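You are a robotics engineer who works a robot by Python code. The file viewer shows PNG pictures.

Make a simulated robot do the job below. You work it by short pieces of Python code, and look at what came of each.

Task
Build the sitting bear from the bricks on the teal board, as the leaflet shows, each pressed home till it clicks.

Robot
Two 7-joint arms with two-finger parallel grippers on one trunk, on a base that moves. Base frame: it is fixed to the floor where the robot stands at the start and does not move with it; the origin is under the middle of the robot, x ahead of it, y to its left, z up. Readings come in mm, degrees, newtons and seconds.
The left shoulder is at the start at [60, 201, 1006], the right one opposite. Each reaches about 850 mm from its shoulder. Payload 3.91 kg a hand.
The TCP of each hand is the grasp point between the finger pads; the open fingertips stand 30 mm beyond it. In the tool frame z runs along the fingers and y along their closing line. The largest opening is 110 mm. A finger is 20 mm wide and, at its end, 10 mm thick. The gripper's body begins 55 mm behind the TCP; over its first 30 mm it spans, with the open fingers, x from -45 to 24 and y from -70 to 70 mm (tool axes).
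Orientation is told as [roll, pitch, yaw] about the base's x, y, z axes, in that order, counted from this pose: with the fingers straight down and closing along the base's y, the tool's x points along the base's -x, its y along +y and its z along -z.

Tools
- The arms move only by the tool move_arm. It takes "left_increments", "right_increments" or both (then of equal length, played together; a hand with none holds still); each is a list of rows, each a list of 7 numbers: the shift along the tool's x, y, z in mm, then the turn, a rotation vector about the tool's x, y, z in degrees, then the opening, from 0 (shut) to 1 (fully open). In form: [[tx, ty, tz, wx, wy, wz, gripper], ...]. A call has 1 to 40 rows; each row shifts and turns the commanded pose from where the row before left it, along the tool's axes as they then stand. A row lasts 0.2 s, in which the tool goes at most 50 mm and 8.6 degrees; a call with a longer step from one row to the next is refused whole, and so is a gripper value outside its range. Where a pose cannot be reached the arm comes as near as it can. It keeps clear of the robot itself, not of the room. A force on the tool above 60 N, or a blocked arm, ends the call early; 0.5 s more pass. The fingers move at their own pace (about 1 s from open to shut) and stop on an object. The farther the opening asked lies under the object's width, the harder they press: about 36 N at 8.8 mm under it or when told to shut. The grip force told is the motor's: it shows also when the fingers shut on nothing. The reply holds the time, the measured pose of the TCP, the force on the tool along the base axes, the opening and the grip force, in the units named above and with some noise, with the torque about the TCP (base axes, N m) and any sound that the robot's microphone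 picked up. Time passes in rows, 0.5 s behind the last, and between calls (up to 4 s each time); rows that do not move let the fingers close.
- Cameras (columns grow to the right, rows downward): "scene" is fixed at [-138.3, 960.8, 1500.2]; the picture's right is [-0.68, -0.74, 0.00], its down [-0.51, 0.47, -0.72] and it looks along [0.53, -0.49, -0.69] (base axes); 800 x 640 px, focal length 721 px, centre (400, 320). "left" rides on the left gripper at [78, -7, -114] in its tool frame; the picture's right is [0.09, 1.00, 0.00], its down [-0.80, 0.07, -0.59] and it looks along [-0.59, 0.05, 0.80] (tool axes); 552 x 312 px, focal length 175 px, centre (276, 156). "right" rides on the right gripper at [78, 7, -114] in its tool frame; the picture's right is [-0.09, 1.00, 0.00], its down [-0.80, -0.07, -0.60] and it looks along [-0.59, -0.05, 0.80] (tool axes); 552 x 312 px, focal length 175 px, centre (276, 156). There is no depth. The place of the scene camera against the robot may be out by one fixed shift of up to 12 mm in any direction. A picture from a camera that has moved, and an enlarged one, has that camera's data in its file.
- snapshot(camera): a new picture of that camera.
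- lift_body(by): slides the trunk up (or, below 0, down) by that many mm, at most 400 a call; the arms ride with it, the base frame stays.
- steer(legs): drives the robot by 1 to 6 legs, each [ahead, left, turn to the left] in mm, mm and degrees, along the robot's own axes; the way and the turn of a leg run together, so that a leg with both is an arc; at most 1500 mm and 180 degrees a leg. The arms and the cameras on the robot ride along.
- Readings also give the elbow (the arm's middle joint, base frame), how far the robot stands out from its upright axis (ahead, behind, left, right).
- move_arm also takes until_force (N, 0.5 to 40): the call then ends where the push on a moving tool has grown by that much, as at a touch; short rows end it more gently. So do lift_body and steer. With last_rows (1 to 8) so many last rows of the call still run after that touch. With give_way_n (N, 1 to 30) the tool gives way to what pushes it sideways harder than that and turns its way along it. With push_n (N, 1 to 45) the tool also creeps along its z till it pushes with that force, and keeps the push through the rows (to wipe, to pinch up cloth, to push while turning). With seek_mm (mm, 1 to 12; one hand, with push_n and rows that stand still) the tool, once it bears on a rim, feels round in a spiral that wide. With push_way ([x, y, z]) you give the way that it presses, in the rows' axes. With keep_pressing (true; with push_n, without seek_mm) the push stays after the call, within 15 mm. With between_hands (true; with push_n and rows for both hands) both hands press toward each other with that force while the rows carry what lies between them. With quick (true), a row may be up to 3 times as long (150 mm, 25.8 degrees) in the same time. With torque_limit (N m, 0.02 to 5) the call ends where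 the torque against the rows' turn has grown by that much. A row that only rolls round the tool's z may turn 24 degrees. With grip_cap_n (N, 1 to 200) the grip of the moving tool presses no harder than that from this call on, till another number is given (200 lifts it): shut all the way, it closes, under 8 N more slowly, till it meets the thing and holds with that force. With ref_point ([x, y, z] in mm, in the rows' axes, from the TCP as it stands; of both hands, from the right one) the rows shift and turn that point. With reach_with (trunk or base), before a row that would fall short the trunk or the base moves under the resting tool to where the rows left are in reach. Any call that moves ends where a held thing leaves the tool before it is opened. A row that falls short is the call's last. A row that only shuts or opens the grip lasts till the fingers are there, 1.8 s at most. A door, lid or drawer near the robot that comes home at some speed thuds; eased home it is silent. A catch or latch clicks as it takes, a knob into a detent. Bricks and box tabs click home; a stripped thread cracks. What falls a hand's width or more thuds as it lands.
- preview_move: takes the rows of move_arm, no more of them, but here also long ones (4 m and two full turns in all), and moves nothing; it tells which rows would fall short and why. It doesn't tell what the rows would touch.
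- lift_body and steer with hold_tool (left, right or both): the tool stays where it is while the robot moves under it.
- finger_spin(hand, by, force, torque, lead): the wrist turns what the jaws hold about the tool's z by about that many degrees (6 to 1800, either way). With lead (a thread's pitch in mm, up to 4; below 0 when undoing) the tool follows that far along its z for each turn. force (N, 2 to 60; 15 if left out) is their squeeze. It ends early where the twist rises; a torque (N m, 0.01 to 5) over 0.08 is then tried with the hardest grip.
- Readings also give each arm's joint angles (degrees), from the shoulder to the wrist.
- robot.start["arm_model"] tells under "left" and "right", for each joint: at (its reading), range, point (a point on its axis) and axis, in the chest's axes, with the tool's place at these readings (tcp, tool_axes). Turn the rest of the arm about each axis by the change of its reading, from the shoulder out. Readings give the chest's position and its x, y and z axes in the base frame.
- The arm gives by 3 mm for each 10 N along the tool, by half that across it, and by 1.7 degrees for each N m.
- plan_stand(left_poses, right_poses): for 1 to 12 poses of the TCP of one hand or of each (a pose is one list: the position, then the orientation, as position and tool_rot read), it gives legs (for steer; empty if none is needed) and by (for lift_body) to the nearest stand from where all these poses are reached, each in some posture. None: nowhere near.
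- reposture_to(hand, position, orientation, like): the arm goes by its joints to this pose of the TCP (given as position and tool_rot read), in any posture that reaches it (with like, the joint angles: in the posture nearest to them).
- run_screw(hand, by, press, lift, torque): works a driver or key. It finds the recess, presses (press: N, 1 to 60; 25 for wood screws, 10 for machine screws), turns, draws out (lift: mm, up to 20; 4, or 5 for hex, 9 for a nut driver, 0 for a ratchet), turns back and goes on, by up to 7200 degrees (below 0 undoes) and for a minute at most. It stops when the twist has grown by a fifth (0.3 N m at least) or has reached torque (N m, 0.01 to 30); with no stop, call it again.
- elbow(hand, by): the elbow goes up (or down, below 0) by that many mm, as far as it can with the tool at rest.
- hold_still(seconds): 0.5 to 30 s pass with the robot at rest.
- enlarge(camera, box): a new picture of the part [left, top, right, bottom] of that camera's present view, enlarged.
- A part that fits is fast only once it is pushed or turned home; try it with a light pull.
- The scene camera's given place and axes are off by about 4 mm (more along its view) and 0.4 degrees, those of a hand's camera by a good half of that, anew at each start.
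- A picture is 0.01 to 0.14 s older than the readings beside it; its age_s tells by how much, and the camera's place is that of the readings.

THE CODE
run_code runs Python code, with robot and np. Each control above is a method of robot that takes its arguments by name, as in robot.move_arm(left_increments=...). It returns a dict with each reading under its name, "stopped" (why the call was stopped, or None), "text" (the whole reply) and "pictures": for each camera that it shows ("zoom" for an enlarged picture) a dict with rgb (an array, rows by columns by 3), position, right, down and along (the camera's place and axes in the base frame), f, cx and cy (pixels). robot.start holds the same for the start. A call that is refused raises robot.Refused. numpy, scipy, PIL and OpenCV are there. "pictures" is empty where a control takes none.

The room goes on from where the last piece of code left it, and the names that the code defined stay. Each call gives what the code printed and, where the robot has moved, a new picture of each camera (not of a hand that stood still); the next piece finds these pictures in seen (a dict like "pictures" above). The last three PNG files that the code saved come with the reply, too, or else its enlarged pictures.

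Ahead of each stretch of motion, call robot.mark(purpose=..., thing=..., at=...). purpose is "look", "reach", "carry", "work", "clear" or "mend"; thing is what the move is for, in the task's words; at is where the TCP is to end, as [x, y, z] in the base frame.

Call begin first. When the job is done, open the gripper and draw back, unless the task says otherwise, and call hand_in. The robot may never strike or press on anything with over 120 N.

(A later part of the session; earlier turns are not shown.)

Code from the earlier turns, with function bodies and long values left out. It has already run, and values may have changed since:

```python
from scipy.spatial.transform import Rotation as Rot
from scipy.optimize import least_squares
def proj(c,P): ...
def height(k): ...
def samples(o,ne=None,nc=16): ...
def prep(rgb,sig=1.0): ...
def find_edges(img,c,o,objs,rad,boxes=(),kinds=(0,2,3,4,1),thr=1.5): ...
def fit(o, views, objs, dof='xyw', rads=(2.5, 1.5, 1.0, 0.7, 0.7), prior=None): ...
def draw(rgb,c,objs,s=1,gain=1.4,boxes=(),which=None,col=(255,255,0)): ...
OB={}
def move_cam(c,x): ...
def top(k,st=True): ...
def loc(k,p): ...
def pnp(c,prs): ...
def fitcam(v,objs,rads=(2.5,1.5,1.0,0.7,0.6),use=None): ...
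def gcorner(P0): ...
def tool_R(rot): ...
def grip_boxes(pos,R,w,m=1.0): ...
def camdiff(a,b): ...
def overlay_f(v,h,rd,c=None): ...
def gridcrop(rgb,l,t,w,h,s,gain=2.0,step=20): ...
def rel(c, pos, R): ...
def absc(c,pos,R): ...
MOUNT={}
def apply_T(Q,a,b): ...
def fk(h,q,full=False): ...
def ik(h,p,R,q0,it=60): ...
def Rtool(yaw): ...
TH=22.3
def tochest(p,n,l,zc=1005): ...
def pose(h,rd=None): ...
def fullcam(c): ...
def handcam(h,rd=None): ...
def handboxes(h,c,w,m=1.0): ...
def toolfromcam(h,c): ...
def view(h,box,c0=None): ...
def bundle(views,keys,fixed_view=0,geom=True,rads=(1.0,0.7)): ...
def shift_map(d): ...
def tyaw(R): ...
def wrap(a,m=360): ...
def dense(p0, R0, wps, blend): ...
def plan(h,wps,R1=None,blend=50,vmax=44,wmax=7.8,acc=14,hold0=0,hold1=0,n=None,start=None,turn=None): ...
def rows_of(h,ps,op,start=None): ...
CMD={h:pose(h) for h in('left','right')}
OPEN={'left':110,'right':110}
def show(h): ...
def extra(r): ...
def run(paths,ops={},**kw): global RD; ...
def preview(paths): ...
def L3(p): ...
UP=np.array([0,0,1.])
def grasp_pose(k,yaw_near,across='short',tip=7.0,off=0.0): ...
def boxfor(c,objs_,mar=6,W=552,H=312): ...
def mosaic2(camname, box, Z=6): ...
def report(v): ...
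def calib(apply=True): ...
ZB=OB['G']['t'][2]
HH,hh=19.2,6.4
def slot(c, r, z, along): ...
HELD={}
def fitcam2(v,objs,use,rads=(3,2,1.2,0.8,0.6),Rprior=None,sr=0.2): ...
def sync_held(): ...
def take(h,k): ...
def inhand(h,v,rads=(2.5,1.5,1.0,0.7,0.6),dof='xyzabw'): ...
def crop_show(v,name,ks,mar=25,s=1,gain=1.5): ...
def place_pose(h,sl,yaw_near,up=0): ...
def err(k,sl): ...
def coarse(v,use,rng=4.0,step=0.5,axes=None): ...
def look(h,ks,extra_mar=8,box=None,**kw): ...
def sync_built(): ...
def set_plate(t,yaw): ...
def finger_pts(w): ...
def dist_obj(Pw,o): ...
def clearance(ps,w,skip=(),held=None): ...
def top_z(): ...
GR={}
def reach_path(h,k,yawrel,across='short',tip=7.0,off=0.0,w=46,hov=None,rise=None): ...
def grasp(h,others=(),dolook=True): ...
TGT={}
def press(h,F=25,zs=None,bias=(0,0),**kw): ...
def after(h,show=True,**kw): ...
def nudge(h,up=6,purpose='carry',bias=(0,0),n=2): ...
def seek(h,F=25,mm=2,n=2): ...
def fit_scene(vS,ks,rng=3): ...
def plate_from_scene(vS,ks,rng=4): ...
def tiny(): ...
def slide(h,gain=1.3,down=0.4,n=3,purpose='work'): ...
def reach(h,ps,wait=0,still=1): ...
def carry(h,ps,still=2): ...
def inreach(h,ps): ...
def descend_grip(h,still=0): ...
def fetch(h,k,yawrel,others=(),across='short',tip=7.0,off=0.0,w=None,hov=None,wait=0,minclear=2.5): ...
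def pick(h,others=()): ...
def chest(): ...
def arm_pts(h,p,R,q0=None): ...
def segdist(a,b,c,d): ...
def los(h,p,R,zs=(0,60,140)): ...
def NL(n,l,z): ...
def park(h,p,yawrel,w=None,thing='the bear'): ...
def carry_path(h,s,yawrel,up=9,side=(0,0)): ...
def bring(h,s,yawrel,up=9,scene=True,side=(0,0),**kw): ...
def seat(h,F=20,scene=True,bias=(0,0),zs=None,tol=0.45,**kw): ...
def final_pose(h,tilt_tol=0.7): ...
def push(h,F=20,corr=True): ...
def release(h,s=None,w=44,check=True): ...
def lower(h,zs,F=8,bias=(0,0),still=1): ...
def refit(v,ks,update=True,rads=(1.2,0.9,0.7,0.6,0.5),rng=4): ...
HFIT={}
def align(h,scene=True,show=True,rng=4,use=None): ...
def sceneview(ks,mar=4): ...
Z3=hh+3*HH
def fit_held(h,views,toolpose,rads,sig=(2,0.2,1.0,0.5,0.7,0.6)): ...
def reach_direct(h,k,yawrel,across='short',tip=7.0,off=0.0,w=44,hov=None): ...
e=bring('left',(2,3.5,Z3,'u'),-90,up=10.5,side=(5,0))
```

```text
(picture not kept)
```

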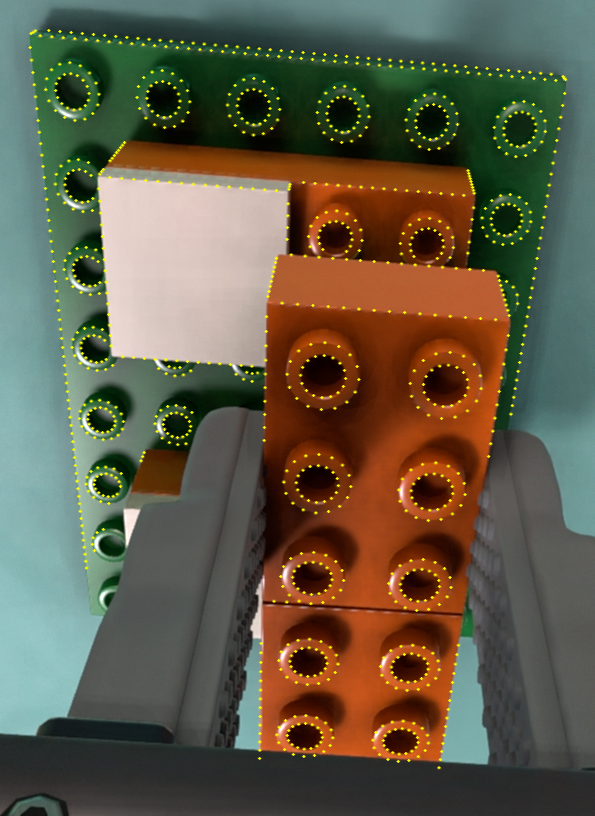

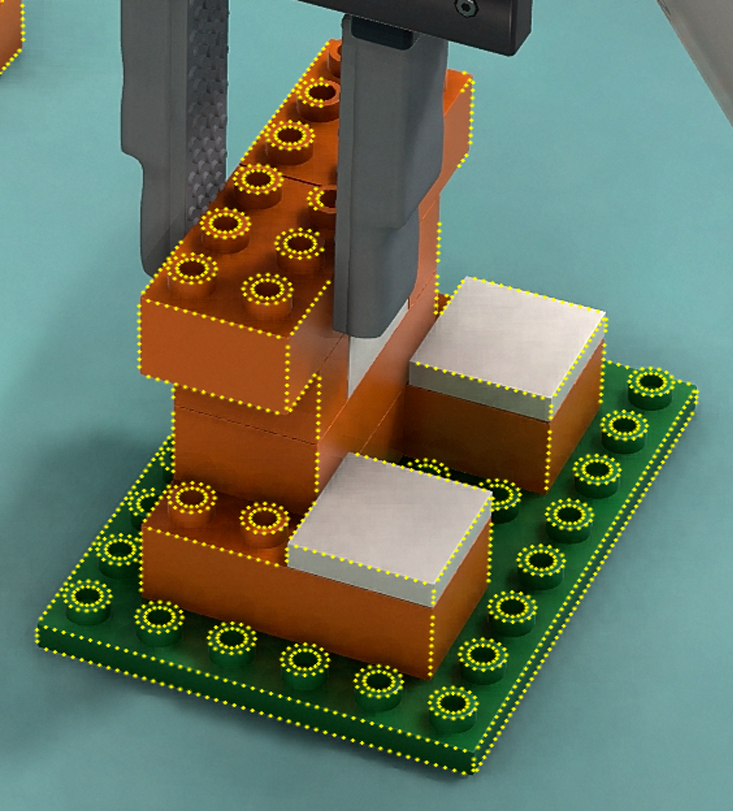

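```python
Z4=hh+4*HH
release('left')
fetch('left','BLUE',-28,['O22a'],tip=1.2,hov=15)
e=bring('left',(3.5,3.5,Z4,'u'),-90,up=10.5)
```

```text
left 171.9 pos [493.2 340.7 847.6] rot [0.2, 0.1, -67.3] meas-cmd [-1.73 -1.11 -1.13] [-0.03  0.26 -0.04] F [0.0, -0.3, -0.2] T [0.01, 0.03, 0.0] w 44.4 g 0.1
   >> left joints allow a turn about the tool's z of: [170.0, -260.0]
 plate by scene (1427, 0.062) moved [-1.26  0.22  0.  ] -0.02 now [485.7 320.6 747.7] 113.25
 finger clearance (4.8, 'O23b', 0)
BLUE yawrel -28.1 rows 13 path clear (4.8, 'O23b', 0) grasp clear (49.0, 'O22a', 0)
 preview: every row is in reach
left 174.9 pos [608.5 631.3 793.4] rot [0.0, 0.5, -6.0] meas-cmd [ 1.32 -0.94 -0.54] [ 0.05  0.5  -0.15] F [-0.5, -0.2, -0.3] T [0.01, 0.01, 0.01] w 44.4 g 0.0
   >> left joints allow a turn about the tool's z of: [180.0, -210.0]
 look left (516, 0.05) vis-cmd [ 1.24 -0.3  -1.61] vis-read [-0.08  0.63 -1.07] [ 0.25  0.1  -0.01]
left 176.5 pos [606.3 630.9 779.5] rot [-0.3, -0.1, -5.5] meas-cmd [-0.88 -1.34  0.56] [-0.31 -0.07  0.35] F [0.2, -0.8, 1.0] T [-0.02, 0.0, 0.02] w 31.0 g 36.5
   >> left joints allow a turn about the tool's z of: [180.0, -210.0]
BLUE yawrel -89.0 rows 13 path clear [38.1, 27.6, 26.4, 14.1, 7.1] (38.1, 'O23b', 8) fingers at home (1.3, 'O23a', 0) open (5.7, 'O23b', 0)
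 preview: every row is in reach
left 179.6 pos [498.3 326.3 874.2] rot [0.0, -0.3, -66.6] meas-cmd [-2.12 -0.64  1.56] [-0.28 -0.12  0.15] F [-0.1, -0.4, -0.6] T [0.01, -0.02, -0.02] w 31.0 g 36.5
   >> left joints allow a turn about the tool's z of: [170.0, -250.0]
 plate by scene (1252, 0.072) moved [0.04 0.02 0.  ] 0.03 now [485.8 320.6 747.7] 113.28
 in hand BLUE (329, 0.055, array([-0.93,  0.07, 31.46]), array([-0.05,  0.2 , -0.15]))
 look left (948, 0.073) vis-cmd [-2.81  0.4   2.25] vis-read [-0.69  1.04  0.68] [ 0.18 -0.25  0.06]
 joint (603, 0.06, array([-1.05,  0.06, 31.65]), array([ 0.07,  0.13, -0.12]))
  BLUE off slot (left, front, up) [ 0.29  2.23 12.3 ] yaw,tilts [ 0.3   0.11 -0.23]
at 180 s; pictures: scene, left, c.png, a.png, b.png
```

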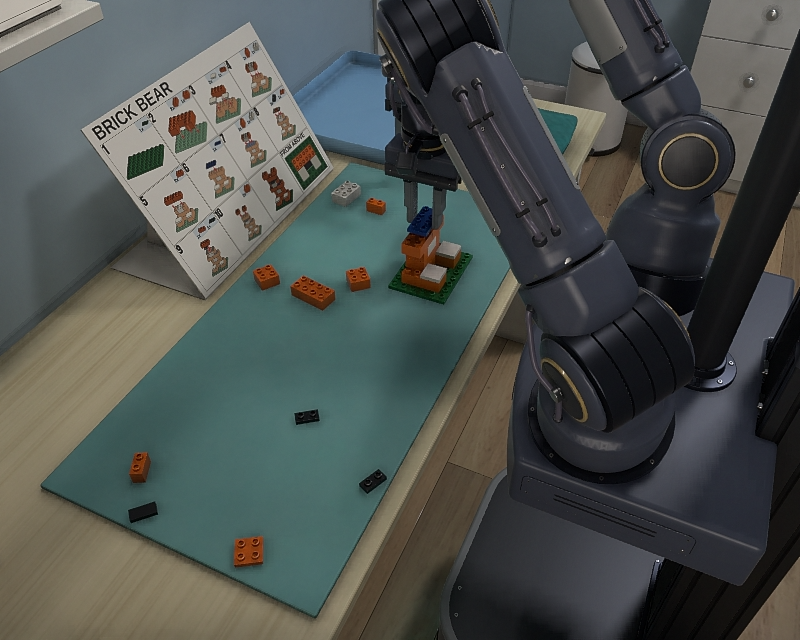

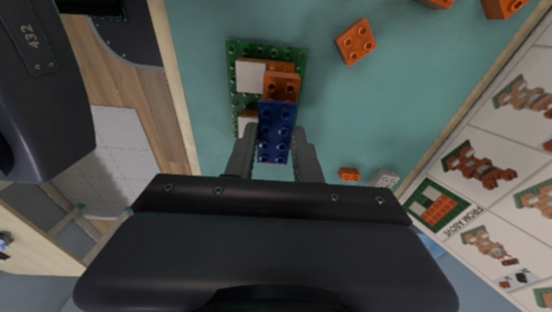

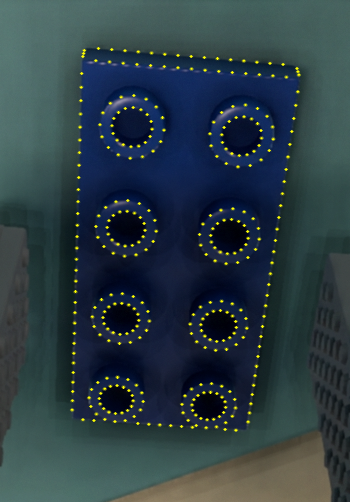

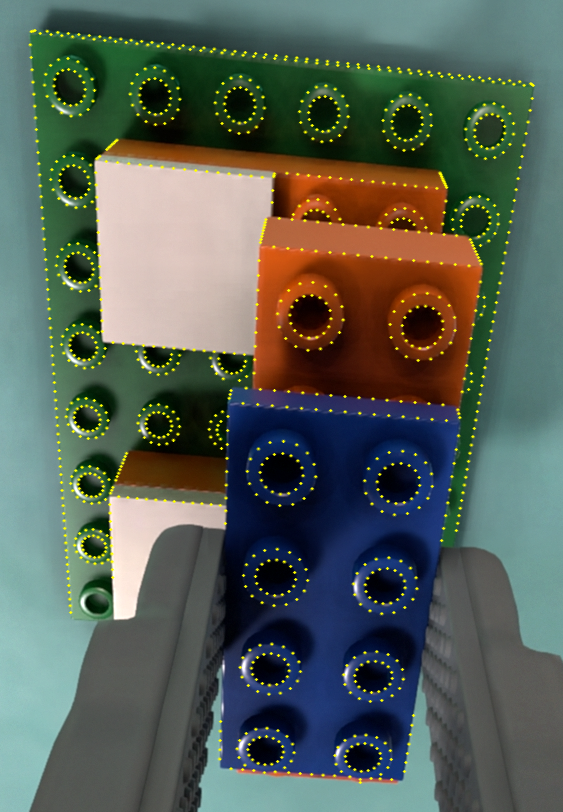

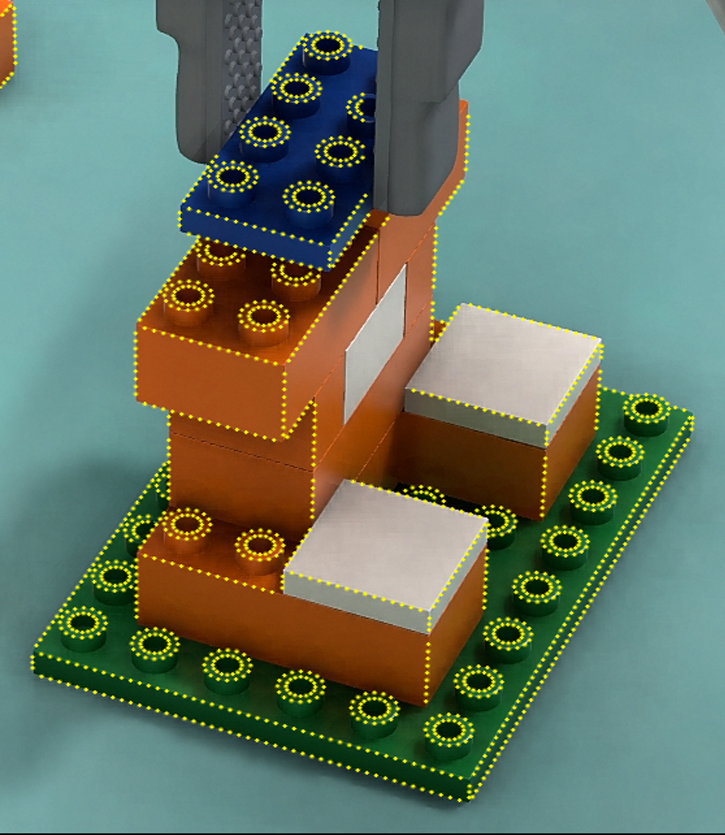

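```python
seat('left',F=24,bias=(0,0.5))
```

```text
left 181.4 pos [500.5 327.7 867.7] rot [0.2, -0.6, -67.2] meas-cmd [ 1.18 -0.06  2.12] [-0.38 -0.05 -0.36] F [0.0, -0.9, 1.4] T [0.03, 0.04, 0.01] w 31.0 g 36.1
   >> left joints allow a turn about the tool's z of: [170.0, -250.0]
 plate by scene (1208, 0.07) moved [0.13 0.1  0.  ] -0.06 now [485.9 320.8 747.7] 113.22
 look left (1003, 0.077) vis-cmd [0.82 0.48 1.42] vis-read [-0.36  0.55 -0.7 ] [ 0.09 -0.13  0.21]
 joint (602, 0.058, array([-1.12,  0.07, 31.74]), array([ 0.1 ,  0.02, -0.1 ]))
  BLUE off slot (left, front, up) [-0.17 -0.31  4.33] yaw,tilts [-0.11  0.55 -0.26]
left 183.9 pos [501.5 327.8 862.7] rot [0.2, -0.5, -67.2] meas-cmd [ 1.71 -0.48 12.1 ] [ 0.    0.17 -0.21] F [0.5, -0.8, 1.2] T [0.1, 0.02, -0.07] w 31.0 g 36.5
STOPPED stopped in row 10 (left hand): the force on the tool changed by as much as was asked; the commanded pose now lies on the row's line, as far along as the tool got
   >> left joints allow a turn about the tool's z of: [170.0, -250.0] | heard: click | stopped in row 10 (left hand): the force on the tool changed by as much as was asked; the commanded pose now lies on the row's line, as far along as the tool got
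 plate by scene (1212, 0.068) moved [ 0.67 -0.76  0.  ] -0.2 now [486.6 320.  747.7] 113.03
 look left (1019, 0.074) vis-cmd [-1.1  -0.45  0.13] vis-read [-1.1  -0.45  0.13] [ 0.17 -0.16  0.12]
 joint (560, 0.056, array([-1.11,  0.06, 31.68]), array([ 0.14,  0.22, -0.06]))
  BLUE off slot (left, front, up) [0.03 0.09 0.23] yaw,tilts [-0.04  0.19 -0.27]
CLICK True
at 184 s; pictures: scene, left, z.png, a.png, b.png
```

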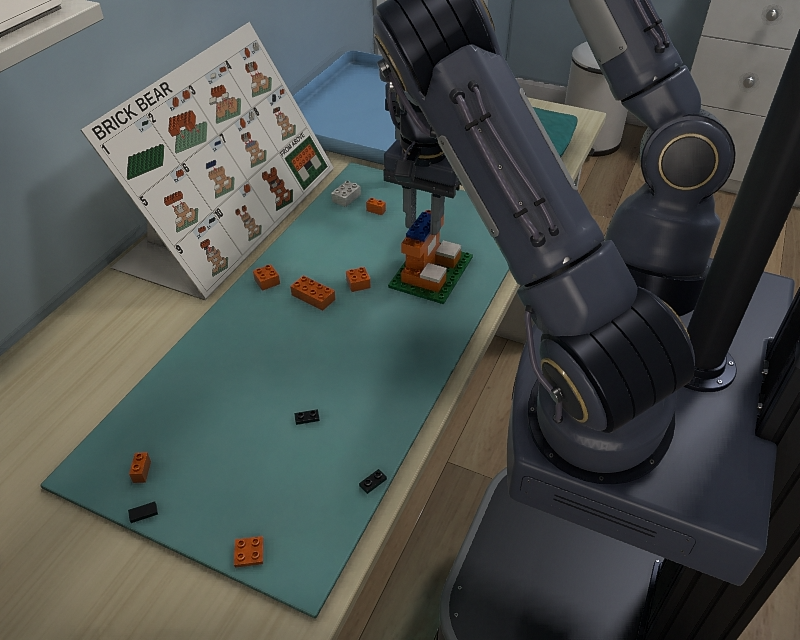

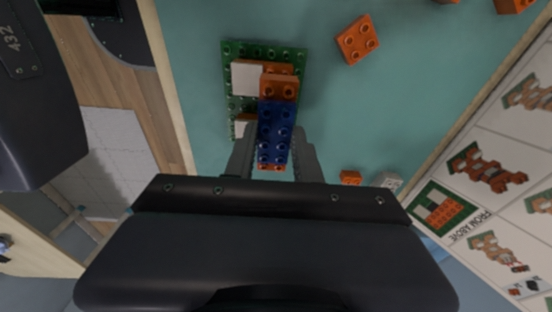

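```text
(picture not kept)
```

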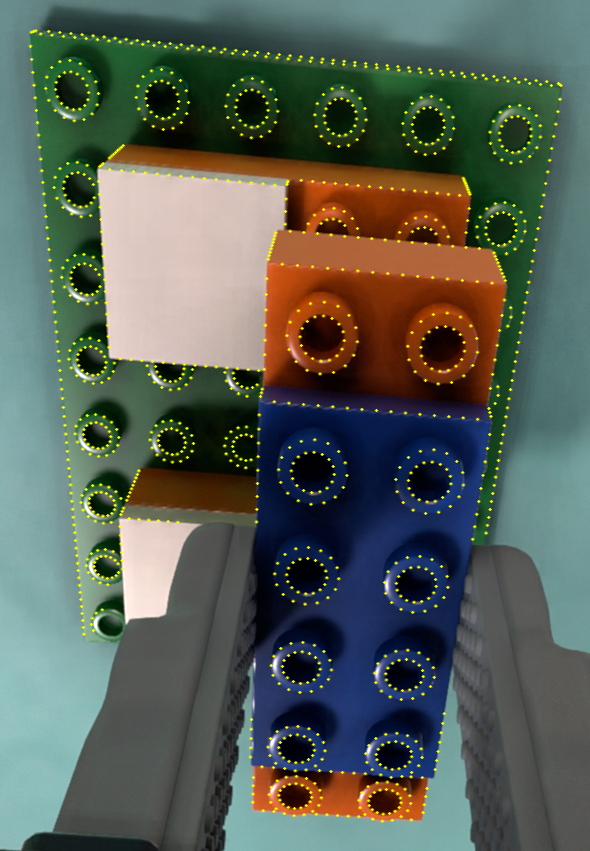

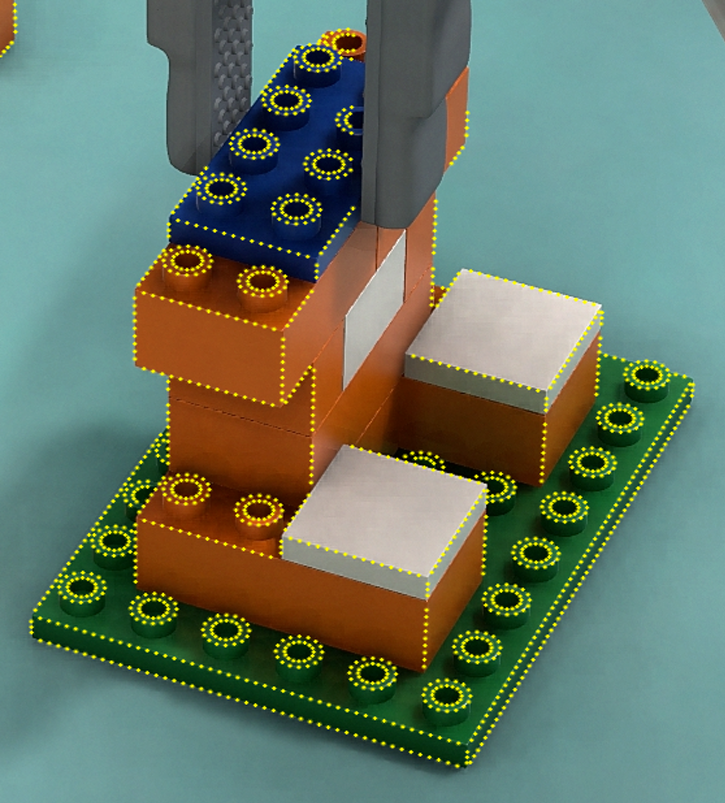

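```python
Z5=Z4+hh
release('left')
fetch('left','O12d',-152,['KT'][:0],across='long')
e=bring('left',(2,3.5,Z5,'v'),-90,up=10.5)
```

```text
left 184.7 pos [501.8 328.1 863.2] rot [0.1, -0.5, -67.2] meas-cmd [ 1.4   0.75 -0.29] [-0.2   0.25 -0.13] F [0.0, 0.6, 0.0] T [-0.02, 0.03, 0.01] w 43.7 g 0.0
   >> left joints allow a turn about the tool's z of: [170.0, -250.0]
 plate by scene (1499, 0.064) moved [0.11 0.43 0.  ] -0.04 now [486.7 320.4 747.7] 112.99
 finger clearance (5.5, 'BLUE', 0)
O12d yawrel -152.4 rows 17 path clear (7.9, 'BLUE', 0) grasp clear (19.2, 'KT', 0)
 preview: every row is in reach
left 188.8 pos [451.6 853.9 808.9] rot [0.0, -0.3, -130.0] meas-cmd [-1.33  0.28  0.06] [-0.23  0.19  0.06] F [0.5, -0.5, -0.1] T [0.0, -0.01, 0.01] w 43.7 g 0.0
   >> left joints allow a turn about the tool's z of: [30.0, -360.0]
 look left (140, 0.06) vis-cmd [-0.52  0.57  1.08] vis-read [0.81 0.3  1.02] [-0.05 -0.01  0.06]
left 190.4 pos [452.8 853.4 782.7] rot [0.0, 0.1, -130.0] meas-cmd [-0.13 -0.22 -2.04] [ 0.08 -0.06  0.06] F [-0.4, -0.6, -0.7] T [0.0, 0.03, 0.0] w 31.2 g 36.2
   >> left joints allow a turn about the tool's z of: [30.0, -360.0]
O12d yawrel -89.3 rows 16 path clear [68.8, 38.8, 26.6, 14.3, 7.1] (27.2, 'KT', 0) fingers at home (4.0, 'BLUE', 0) open (9.0, 'BLUE', 0)
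 preview: every row is in reach
left 194.1 pos [489.8 346.1 881.2] rot [0.3, 0.1, -67.1] meas-cmd [-2.22 -2.66 -3.64] [ 0.21 -0.24 -0.09] F [0.4, 0.1, 0.0] T [-0.01, 0.02, 0.0] w 30.9 g 36.3
   >> left joints allow a turn about the tool's z of: [170.0, -260.0]
 plate by scene (1287, 0.07) moved [0.01 0.04 0.  ] 0.03 now [486.7 320.5 747.7] 113.02
 in hand O12d (103, 0.064, array([-0.31,  0.06, 35.42]), array([0.15, 0.3 , 0.22]))
 look left (997, 0.118) vis-cmd [-2.16 -0.58 -1.38] vis-read [0.06 2.08 2.25] [-0.26 -0.2   0.04]
 joint (158, 0.082, array([-0.44,  0.03, 35.62]), array([0.23, 0.28, 0.23]))
  O12d off slot (left, front, up) [-0.31  1.96 10.5 ] yaw,tilts [-0.31 -0.07 -0.15]
at 194 s; pictures: scene, left, c.png, a.png, b.png
```

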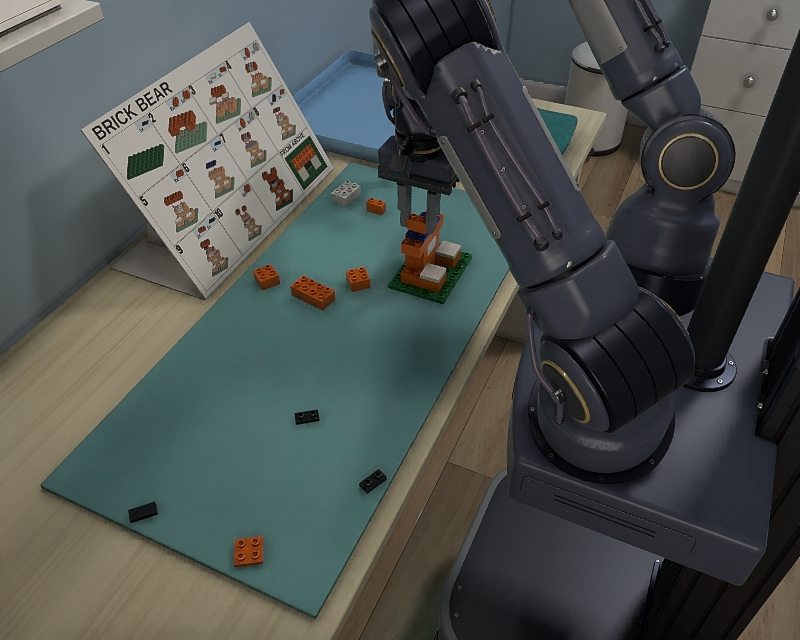

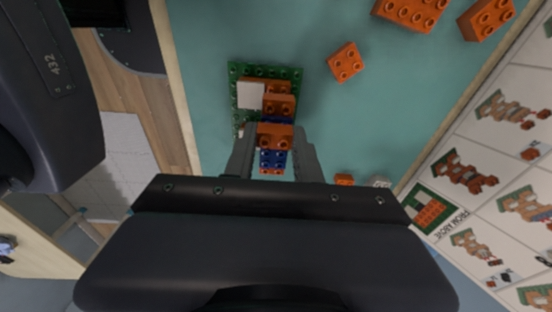

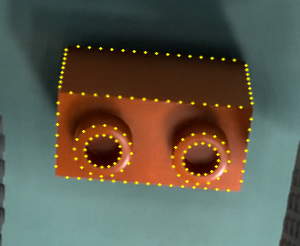

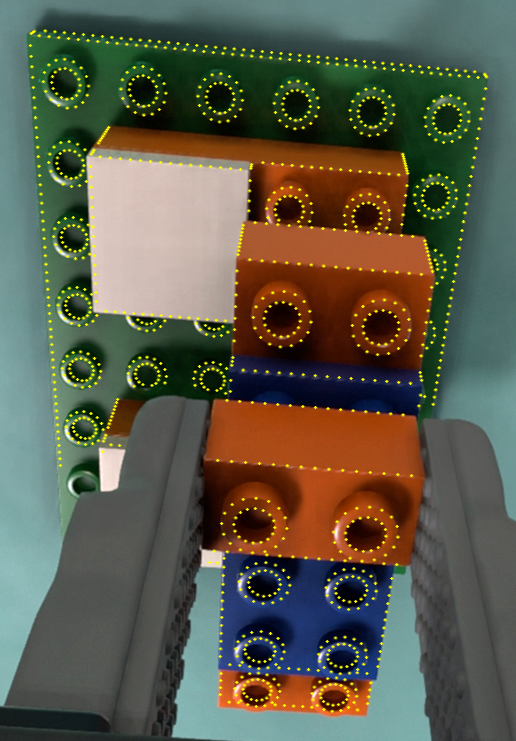

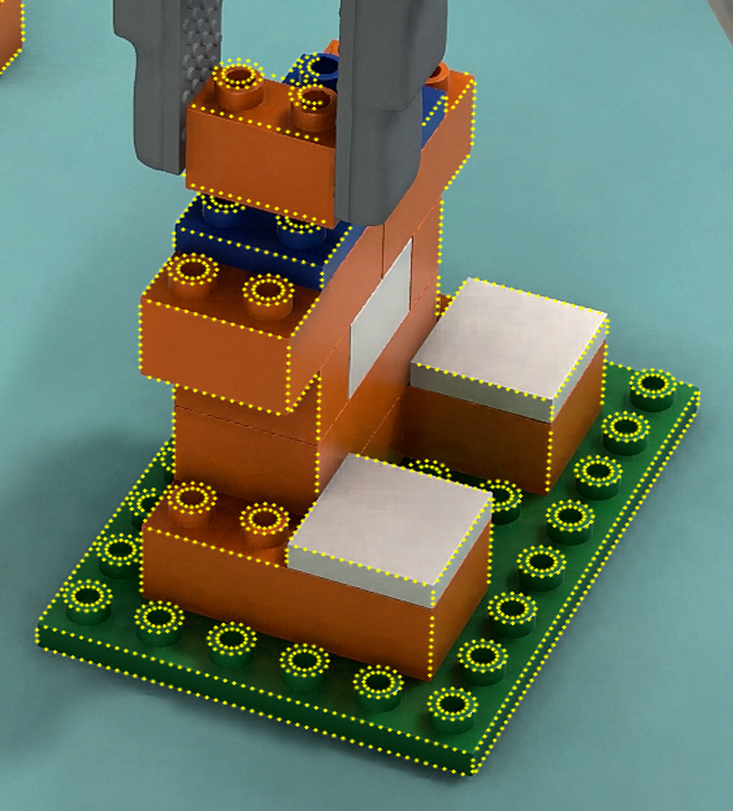

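```python
def quality(v,use,rad=0.5):
    objs=list(OB.values());n=0;tot=0
    for o in use:
        idx,E,nn,w=find_edges(v['img'],v['c'],o,objs,rad,v['boxes'])
        if len(idx)==0: continue
        Pw=samples(o)[0][idx]@o['R'].T+o['t'];r=((proj(v['c'],Pw)-E)*nn).sum(1)/(v['c']['f']/((Pw-v['c']['t'])@v['c']['R'][2]))
        tot+=(w*np.exp(-0.5*(r/0.15)**2)).sum()
    return tot
def refit(v,ks,update=True,rads=(1.2,1.0,0.8,0.6,0.5),rng=4):
    h=v['h'];v['held']={}
    if h in HELD:
        k=HELD[h][0];t,R=toolfromcam(h,v['c']);OB[k]['t']=t+R@HELD[h][1];OB[k]['R']=R@HELD[h][2]
        if HFIT.get(h)!=k:
            d=coarse(v,[OB[k]],3,0.4,axes=np.array([R[:,0],0*R[:,0]]));HELD[h]=(k,HELD[h][1]+R.T@d,HELD[h][2])
            print(' in hand',k,fit_held(h,[v],(t,R),(1.2,1.0,0.8,0.6,0.5)))
        v['held']={k:HELD[h][1:]}
    use=[OB[k] for k in ks];t0,_=toolfromcam(h,v['c']);pr,Rr=pose(h);res=[]
    for dz in(0,-1.5,1.5):
        c_=absc(MOUNT[h],np.r_[(t0[:2]+pr[:2])/2,(t0[2]+pr[2])/2+dz],Rr);v['c']=dict(v['c'],R=c_['R'],t=c_['t']);v['boxes']=handboxes(h,v['c'],v['w'])
        for k,(tr,Rh) in v['held'].items():
            t,R=toolfromcam(h,v['c']);OB[k]['t']=t+R@tr;OB[k]['R']=R@Rh
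        d=coarse(v,use,rng);v['c']=dict(v['c'],t=v['c']['t']-d)
        r=fitcam2(v,list(OB.values()),use,rads=rads,Rprior=MOUNT[h]['R']@Rr.T)
        res.append((quality(v,use),r,v['c']))
    q,r,v['c']=max(res,key=lambda a:a[0]);v['boxes']=handboxes(h,v['c'],v['w'])
    t,R=toolfromcam(h,v['c'])
    for k,(tr,Rh) in v['held'].items(): OB[k]['t']=t+R@tr;OB[k]['R']=R@Rh
    print(' look',h,r,[int(a[0]) for a in res],'vis-cmd',(t-CMD[h][0]).round(2),'vis-read',(t-pr).round(2),np.degrees(Rot.from_matrix(R@Rr.T).as_rotvec()).round(2))
    if update: CMD[h]=(t,R);sync_held()
    return v
HFIT.clear();e=align('left')
```

```text
plate by scene (1282, 0.07) moved [ 0. -0.  0.] -0.0 now [486.7 320.5 747.7] 113.02
 in hand O12d (104, 0.059, array([-0.2 ,  0.05, 35.2 ]), array([0.15, 0.24, 0.22]))
 look left (1168, 0.083) [784, 784, 784] vis-cmd [ 0.46 -0.97 -2.43] vis-read [ 0.53  1.11 -0.18] [ 0.05 -0.19  0.16]
 joint (187, 0.08, array([ 0.06,  0.  , 34.82]), array([0.14, 0.41, 0.27]))
  O12d off slot (left, front, up) [-0.7   1.88  8.86] yaw,tilts [-0.23 -0.48 -0.35]
at 194 s; pictures: a.png, b.png
```

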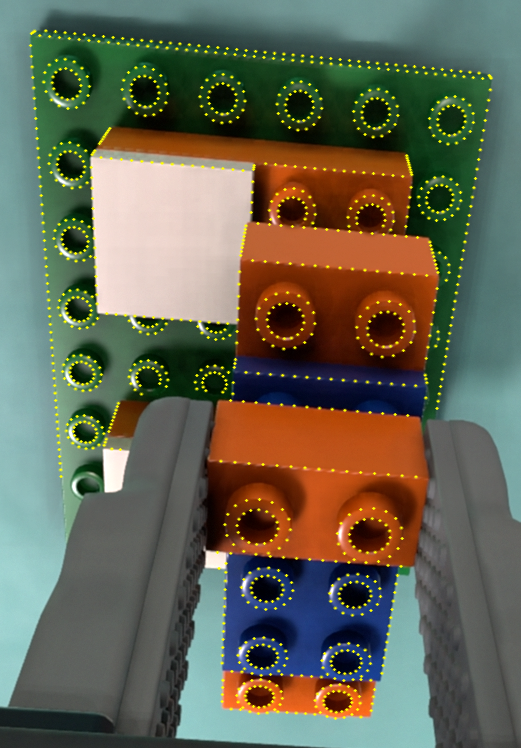

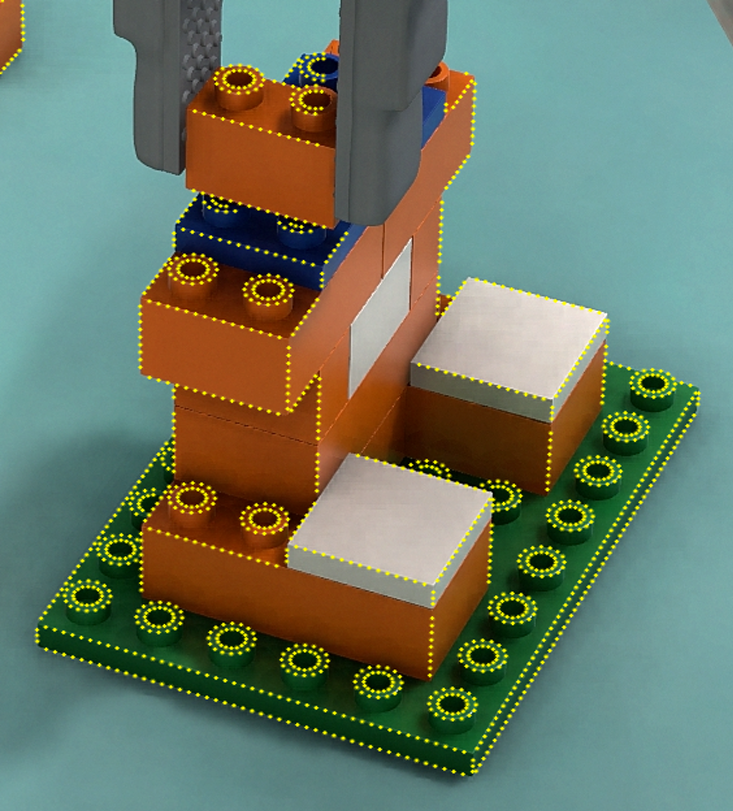

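```python
seat('left',F=18,bias=(-0.15,0.35))
```

```text
left 196.4 pos [492.1 349.1 875.9] rot [0.3, 0.0, -67.1] meas-cmd [0.58 0.79 0.75] [-0.14  0.15 -0.16] F [0.2, -0.8, 2.1] T [0.0, -0.02, -0.02] w 30.9 g 35.8
   >> left joints allow a turn about the tool's z of: [170.0, -260.0]
 plate by scene (1254, 0.068) moved [0.23 1.02 0.  ] -0.26 now [486.9 321.5 747.7] 112.76
 look left (1142, 0.086) [775, 775, 775] vis-cmd [0.24 1.73 0.36] vis-read [-0.34  0.94 -0.38] [ 0.02 -0.19  0.11]
 joint (185, 0.07, array([ 0.02,  0.  , 34.85]), array([0.18, 0.35, 0.26]))
  O12d off slot (left, front, up) [0.45 0.18 3.33] yaw,tilts [-0.01 -0.3  -0.31]
left 197.6 pos [494.1 348.7 874.4] rot [0.3, 0.1, -67.1] meas-cmd [ 2.   -1.   -0.79] [ 0.07  0.23 -0.11] F [0.6, 1.8, 1.8] T [0.02, 0.0, 0.0] w 30.9 g 36.1
   >> left joints allow a turn about the tool's z of: [170.0, -260.0]
 plate by scene (1248, 0.066) moved [ 0.71 -0.01  0.  ] -0.08 now [487.6 321.5 747.7] 112.68
 look left (1153, 0.083) [780, 780, 780] vis-cmd [0.46 0.23 0.32] vis-read [-1.53  1.22  1.1 ] [ 0.05 -0.16  0.13]
 joint (185, 0.077, array([ 0.03, -0.02, 34.86]), array([0.24, 0.38, 0.29]))
  O12d off slot (left, front, up) [0.42 0.2  3.31] yaw,tilts [ 0.06 -0.46 -0.23]
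left 198.6 pos [493.9 348.4 874.4] rot [0.3, 0.1, -67.1] meas-cmd [ 0.99 -1.21 -0.8 ] [-0.05  0.16 -0.13] F [0.4, 0.8, 3.2] T [0.05, -0.05, 0.02] w 30.9 g 36.1
   >> left joints allow a turn about the tool's z of: [170.0, -260.0]
 plate by scene (1254, 0.066) moved [-0.15 -0.27  0.  ] -0.02 now [487.5 321.2 747.7] 112.67
 look left (1148, 0.086) [772, 772, 772] vis-cmd [-0.52  0.05  0.32] vis-read [-1.51  1.27  1.11] [ 0.05 -0.2   0.13]
 joint (186, 0.07, array([-0.01, -0.03, 34.91]), array([0.26, 0.41, 0.27]))
  O12d off slot (left, front, up) [0.4  0.21 3.27] yaw,tilts [ 0.09 -0.48 -0.25]
NOT IN LINE
 plate by scene (1252, 0.066) moved [ 0.   -0.01  0.  ] 0.0 now [487.5 321.2 747.7] 112.67
 look left (1149, 0.087) [766, 766, 766] vis-cmd [ 0.01 -0.03  0.  ] vis-read [-1.5   1.24  1.11] [ 0.06 -0.2   0.12]
 joint (186, 0.071, array([ 0.01,  0.  , 34.9 ]), array([0.24, 0.42, 0.29]))
  O12d off slot (left, front, up) [0.4  0.17 3.28] yaw,tilts [ 0.06 -0.5  -0.26]
at 199 s; pictures: scene, left, z.png, a.png, b.png
```

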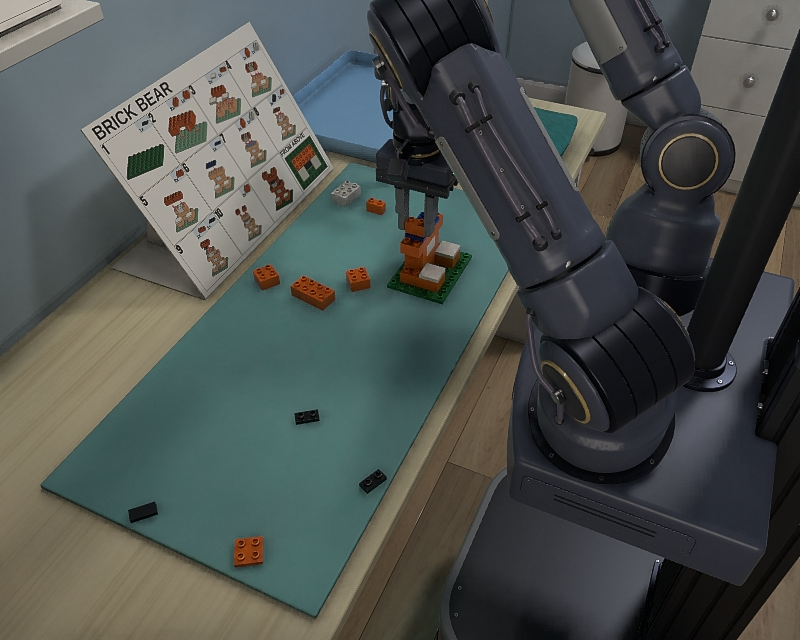

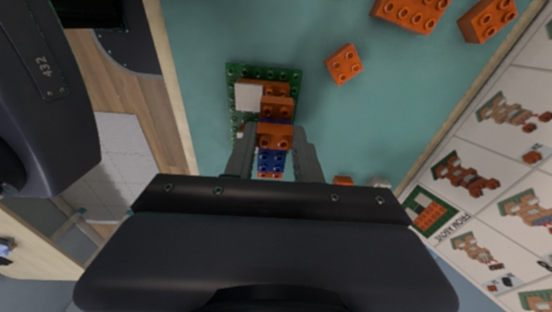

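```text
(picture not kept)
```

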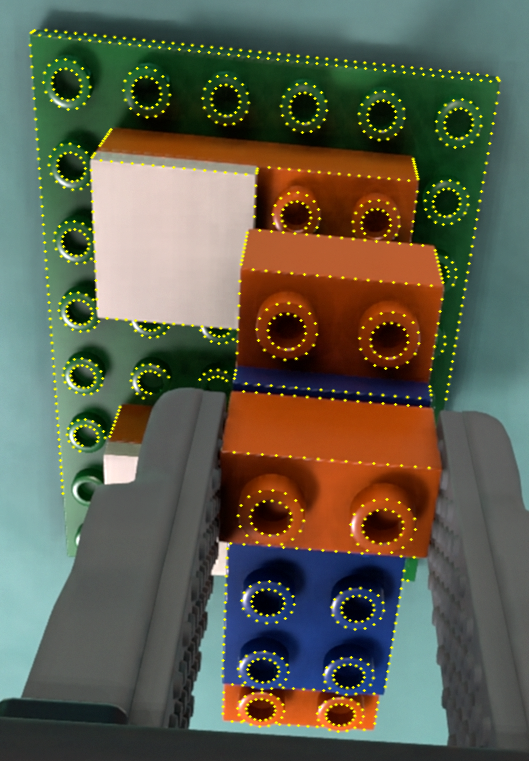

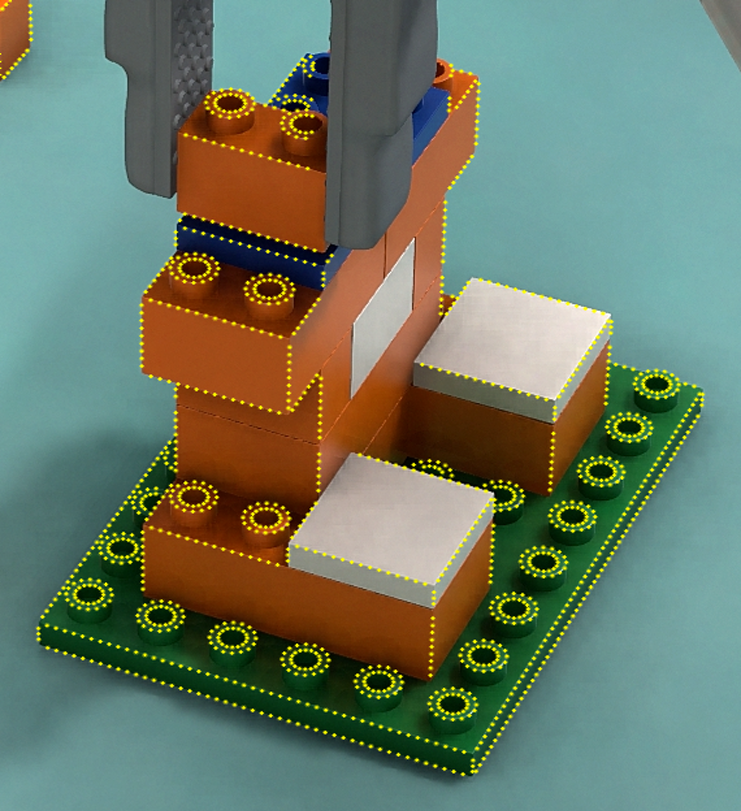

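```python
def seat(h,F=20,scene=True,bias=(0,0),zs=None,tol=0.45,dopush=True,**kw):
    pp=place_pose(h,slot(*TGT[h][0]),TH+TGT[h][1]);z0=CMD[h][0][2]-pp[0][2]
    if zs is None: zs=[z for z in(z0-1.2,z0-3.5) if z>7.6]+[z for z in (7.0,5.9,5.0,4.1,3.3,2.5) if z<z0]
    good=lambda e:(np.hypot(*e[:2])<tol and e[2]<5.6) or (e[2]<3.75 and np.hypot(*e[:2])<0.9)
    lower(h,zs,F=4,still=0,bias=bias)
    e,a=align(h,scene=scene,show=False,**kw)
    for i in range(2):
        if not good(e) and e[2]<5.6 and np.hypot(*e[:2])<2.2:
            lower(h,[min(e[2],4.6),4.0,3.4,2.8],F=4,still=0)
            e,a=align(h,scene=scene,show=False,**kw)
    if not good(e) or not dopush:
        print('IN LINE',good(e));align(h,scene=scene,**kw);return False
    ok=push(h,F);e,a=align(h,scene=scene,**kw);print('CLICK',ok);return ok
print(push('left',18));e=align('left')
```

```text
left 200.5 pos [493.2 349.  873.2] rot [0.2, 0.1, -67.1] meas-cmd [ 0.8  -0.64 10.49] [-0.1   0.29 -0.12] F [0.4, 0.7, 2.7] T [0.01, 0.0, -0.01] w 30.9 g 36.5
STOPPED stopped in row 7 (left hand): the force on the tool changed by as much as was asked; the commanded pose now lies on the row's line, as far along as the tool got
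   >> left joints allow a turn about the tool's z of: [170.0, -260.0] | heard: click | stopped in row 7 (left hand): the force on the tool changed by as much as was asked; the commanded pose now lies on the row's line, as far along as the tool got
True
 plate by scene (1255, 0.064) moved [0.48 0.11 0.  ] -0.05 now [488.  321.3 747.7] 112.62
 look left (1130, 0.081) [773, 773, 773] vis-cmd [-0.14  0.64 -0.8 ] vis-read [-0.14  0.64 -0.8 ] [ 0.09 -0.18  0.09]
 joint (182, 0.081, array([-0.03,  0.03, 34.86]), array([0.15, 0.27, 0.25]))
  O12d off slot (left, front, up) [0.23 0.11 0.2 ] yaw,tilts [ 0.11 -0.38 -0.26]
at 201 s; pictures: scene, left, a.png, b.png
```

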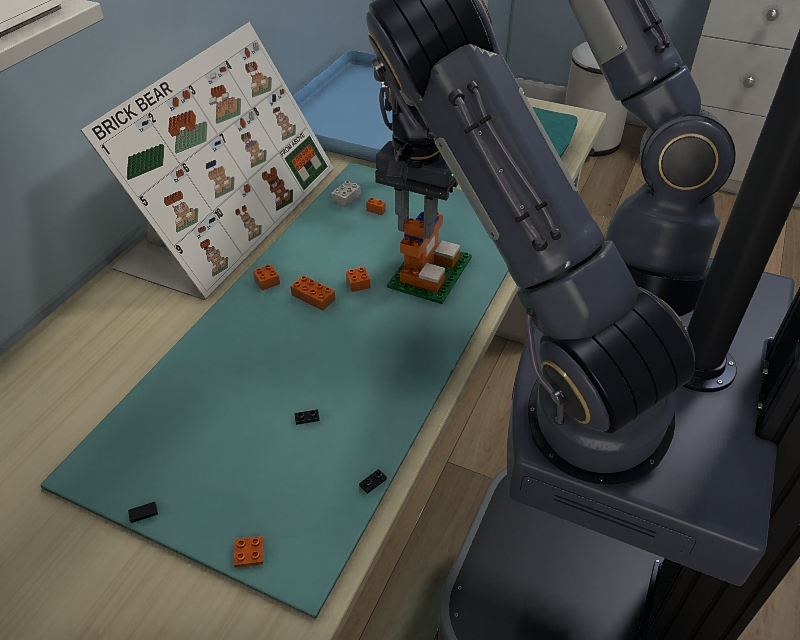

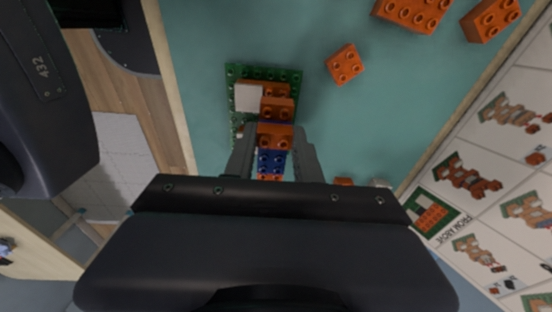

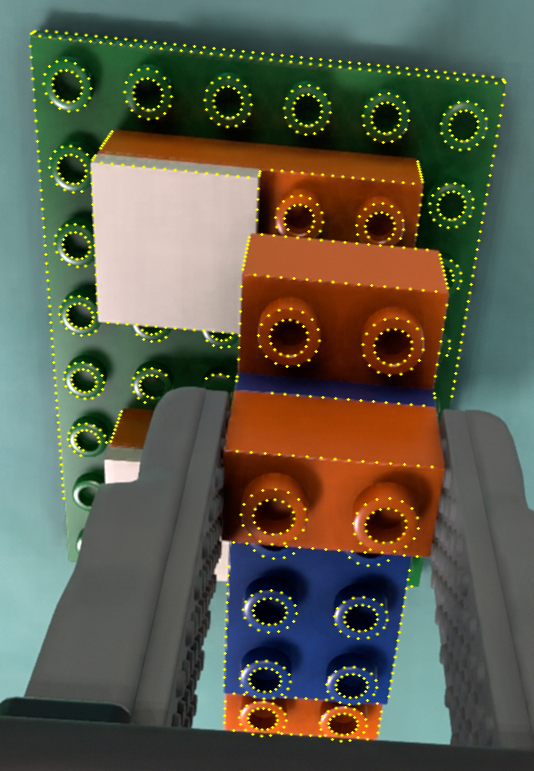

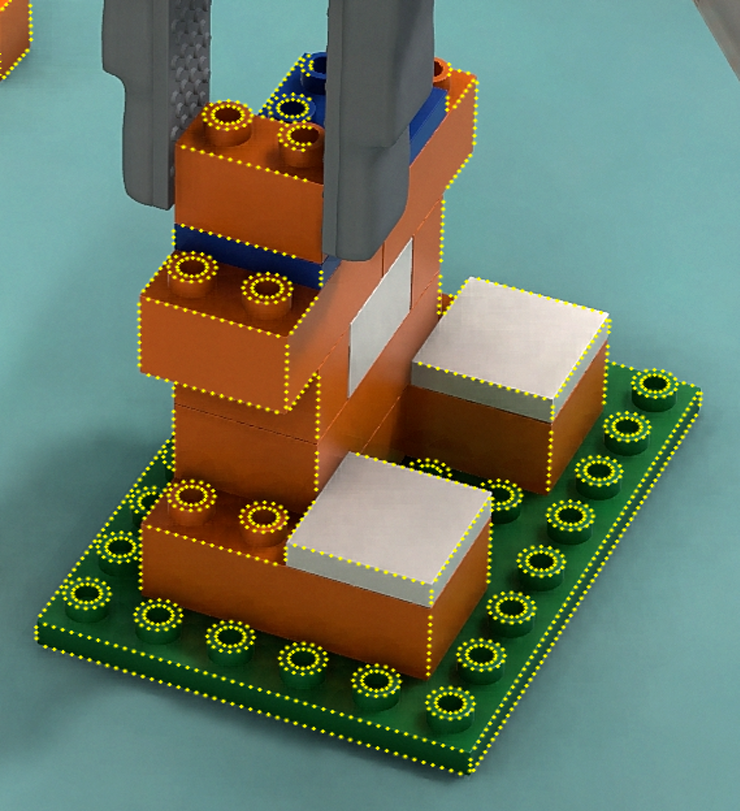

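```python
release('left')
park('left',NL(578,420,965),-57,thing='orange 1x2 brick')
reach_direct('right','W23',-7,across='long',w=OPEN['right'])
pick('right',['O12a'])
e=bring('right',(3.5,3,Z5,'v'),-90,up=10.5,side=(-5.5,0))
```

```text
left 201.6 pos [493.6 348.4 873.3] rot [0.2, 0.1, -67.1] meas-cmd [ 0.54 -1.24 -0.21] [-0.09  0.18 -0.09] F [0.3, 0.5, -0.3] T [0.01, -0.01, 0.01] w 43.9 g 0.1
   >> left joints allow a turn about the tool's z of: [170.0, -260.0]
 plate by scene (1375, 0.064) moved [-0.46 -0.39  0.  ] 0.04 now [487.5 320.9 747.7] 112.66
 finger clearance (5.5, 'O12d', 0)
park rows 11 (5.5, 'O12d', 0)
 preview: every row is in reach
left 204.9 pos [375.7 606.  966.8] rot [-0.4, 0.0, -34.8] meas-cmd [ 0.3  -1.91  1.8 ] [-0.33  0.23 -0.1 ] F [0.2, -0.6, -0.1] T [-0.01, 0.01, -0.02] w 43.9 g 0.0
   >> left joints allow a turn about the tool's z of: [150.0, -210.0]
W23 yawrel -7.4 rows 7 path clear (12.1, 'W23', 6) grasp clear (46.8, 'O12a', 0)
 preview: every row is in reach
right 206.7 pos [745.4 283.6 808.2] rot [0.3, 0.1, 14.7] meas-cmd [ 0.36 -2.96 -0.64] [ 0.26  0.17 -0.23] F [0.4, 0.0, 0.3] T [-0.01, -0.01, -0.01] w 60.4 g 0.1
   >> right joints allow a turn about the tool's z of: [200.0, -190.0]
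 look right (417, 0.043) [365, 365, 365] vis-cmd [ 1.25 -3.08  0.25] vis-read [ 0.89 -0.11  0.89] [0.05 0.14 0.03]
right 208.4 pos [742.4 287.1 784.5] rot [-0.1, -0.1, 15.2] meas-cmd [-2.64  0.54 -0.24] [-0.07 -0.12  0.27] F [-0.2, -0.6, -0.5] T [0.01, 0.01, 0.01] w 46.4 g 36.1
   >> right joints allow a turn about the tool's z of: [200.0, -200.0]
W23 yawrel -89.6 rows 15 path clear [37.8, 32.4, 18.0, 5.7, 5.7] (36.5, 'O12a', 0) fingers at home (3.8, 'BLUE', 0) open (7.9, 'O12d', 0)
 preview: every row is in reach
right 212.3 pos [493.1 321.  884.1] rot [0.0, -0.3, -67.3] meas-cmd [-3.89  2.08 -0.74] [-0.28 -0.12  0.04] F [0.4, -0.8, -0.6] T [0.0, 0.02, 0.01] w 46.4 g 36.2
   >> right joints allow a turn about the tool's z of: [130.0, -330.0]
 plate by scene (1327, 0.061) moved [-0. -0.  0.] -0.01 now [487.5 320.9 747.7] 112.65
 in hand W23 (274, 0.054, array([-2.  ,  0.01, 37.05]), array([-0.22,  0.05,  0.16]))
 look right (1017, 0.082) [673, 673, 673] vis-cmd [-3.41  3.02 -0.49] vis-read [0.48 0.94 0.25] [ 0.07 -0.03  0.22]
 joint (485, 0.047, array([-2.13, -0.05, 37.17]), array([-0.07, -0.11,  0.27]))
  W23 off slot (left, front, up) [-3.69  1.99  9.85] yaw,tilts [ 0.01  0.36 -0.12]
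at 212 s; pictures: scene, right, left, c.png, a.png, b.png
```

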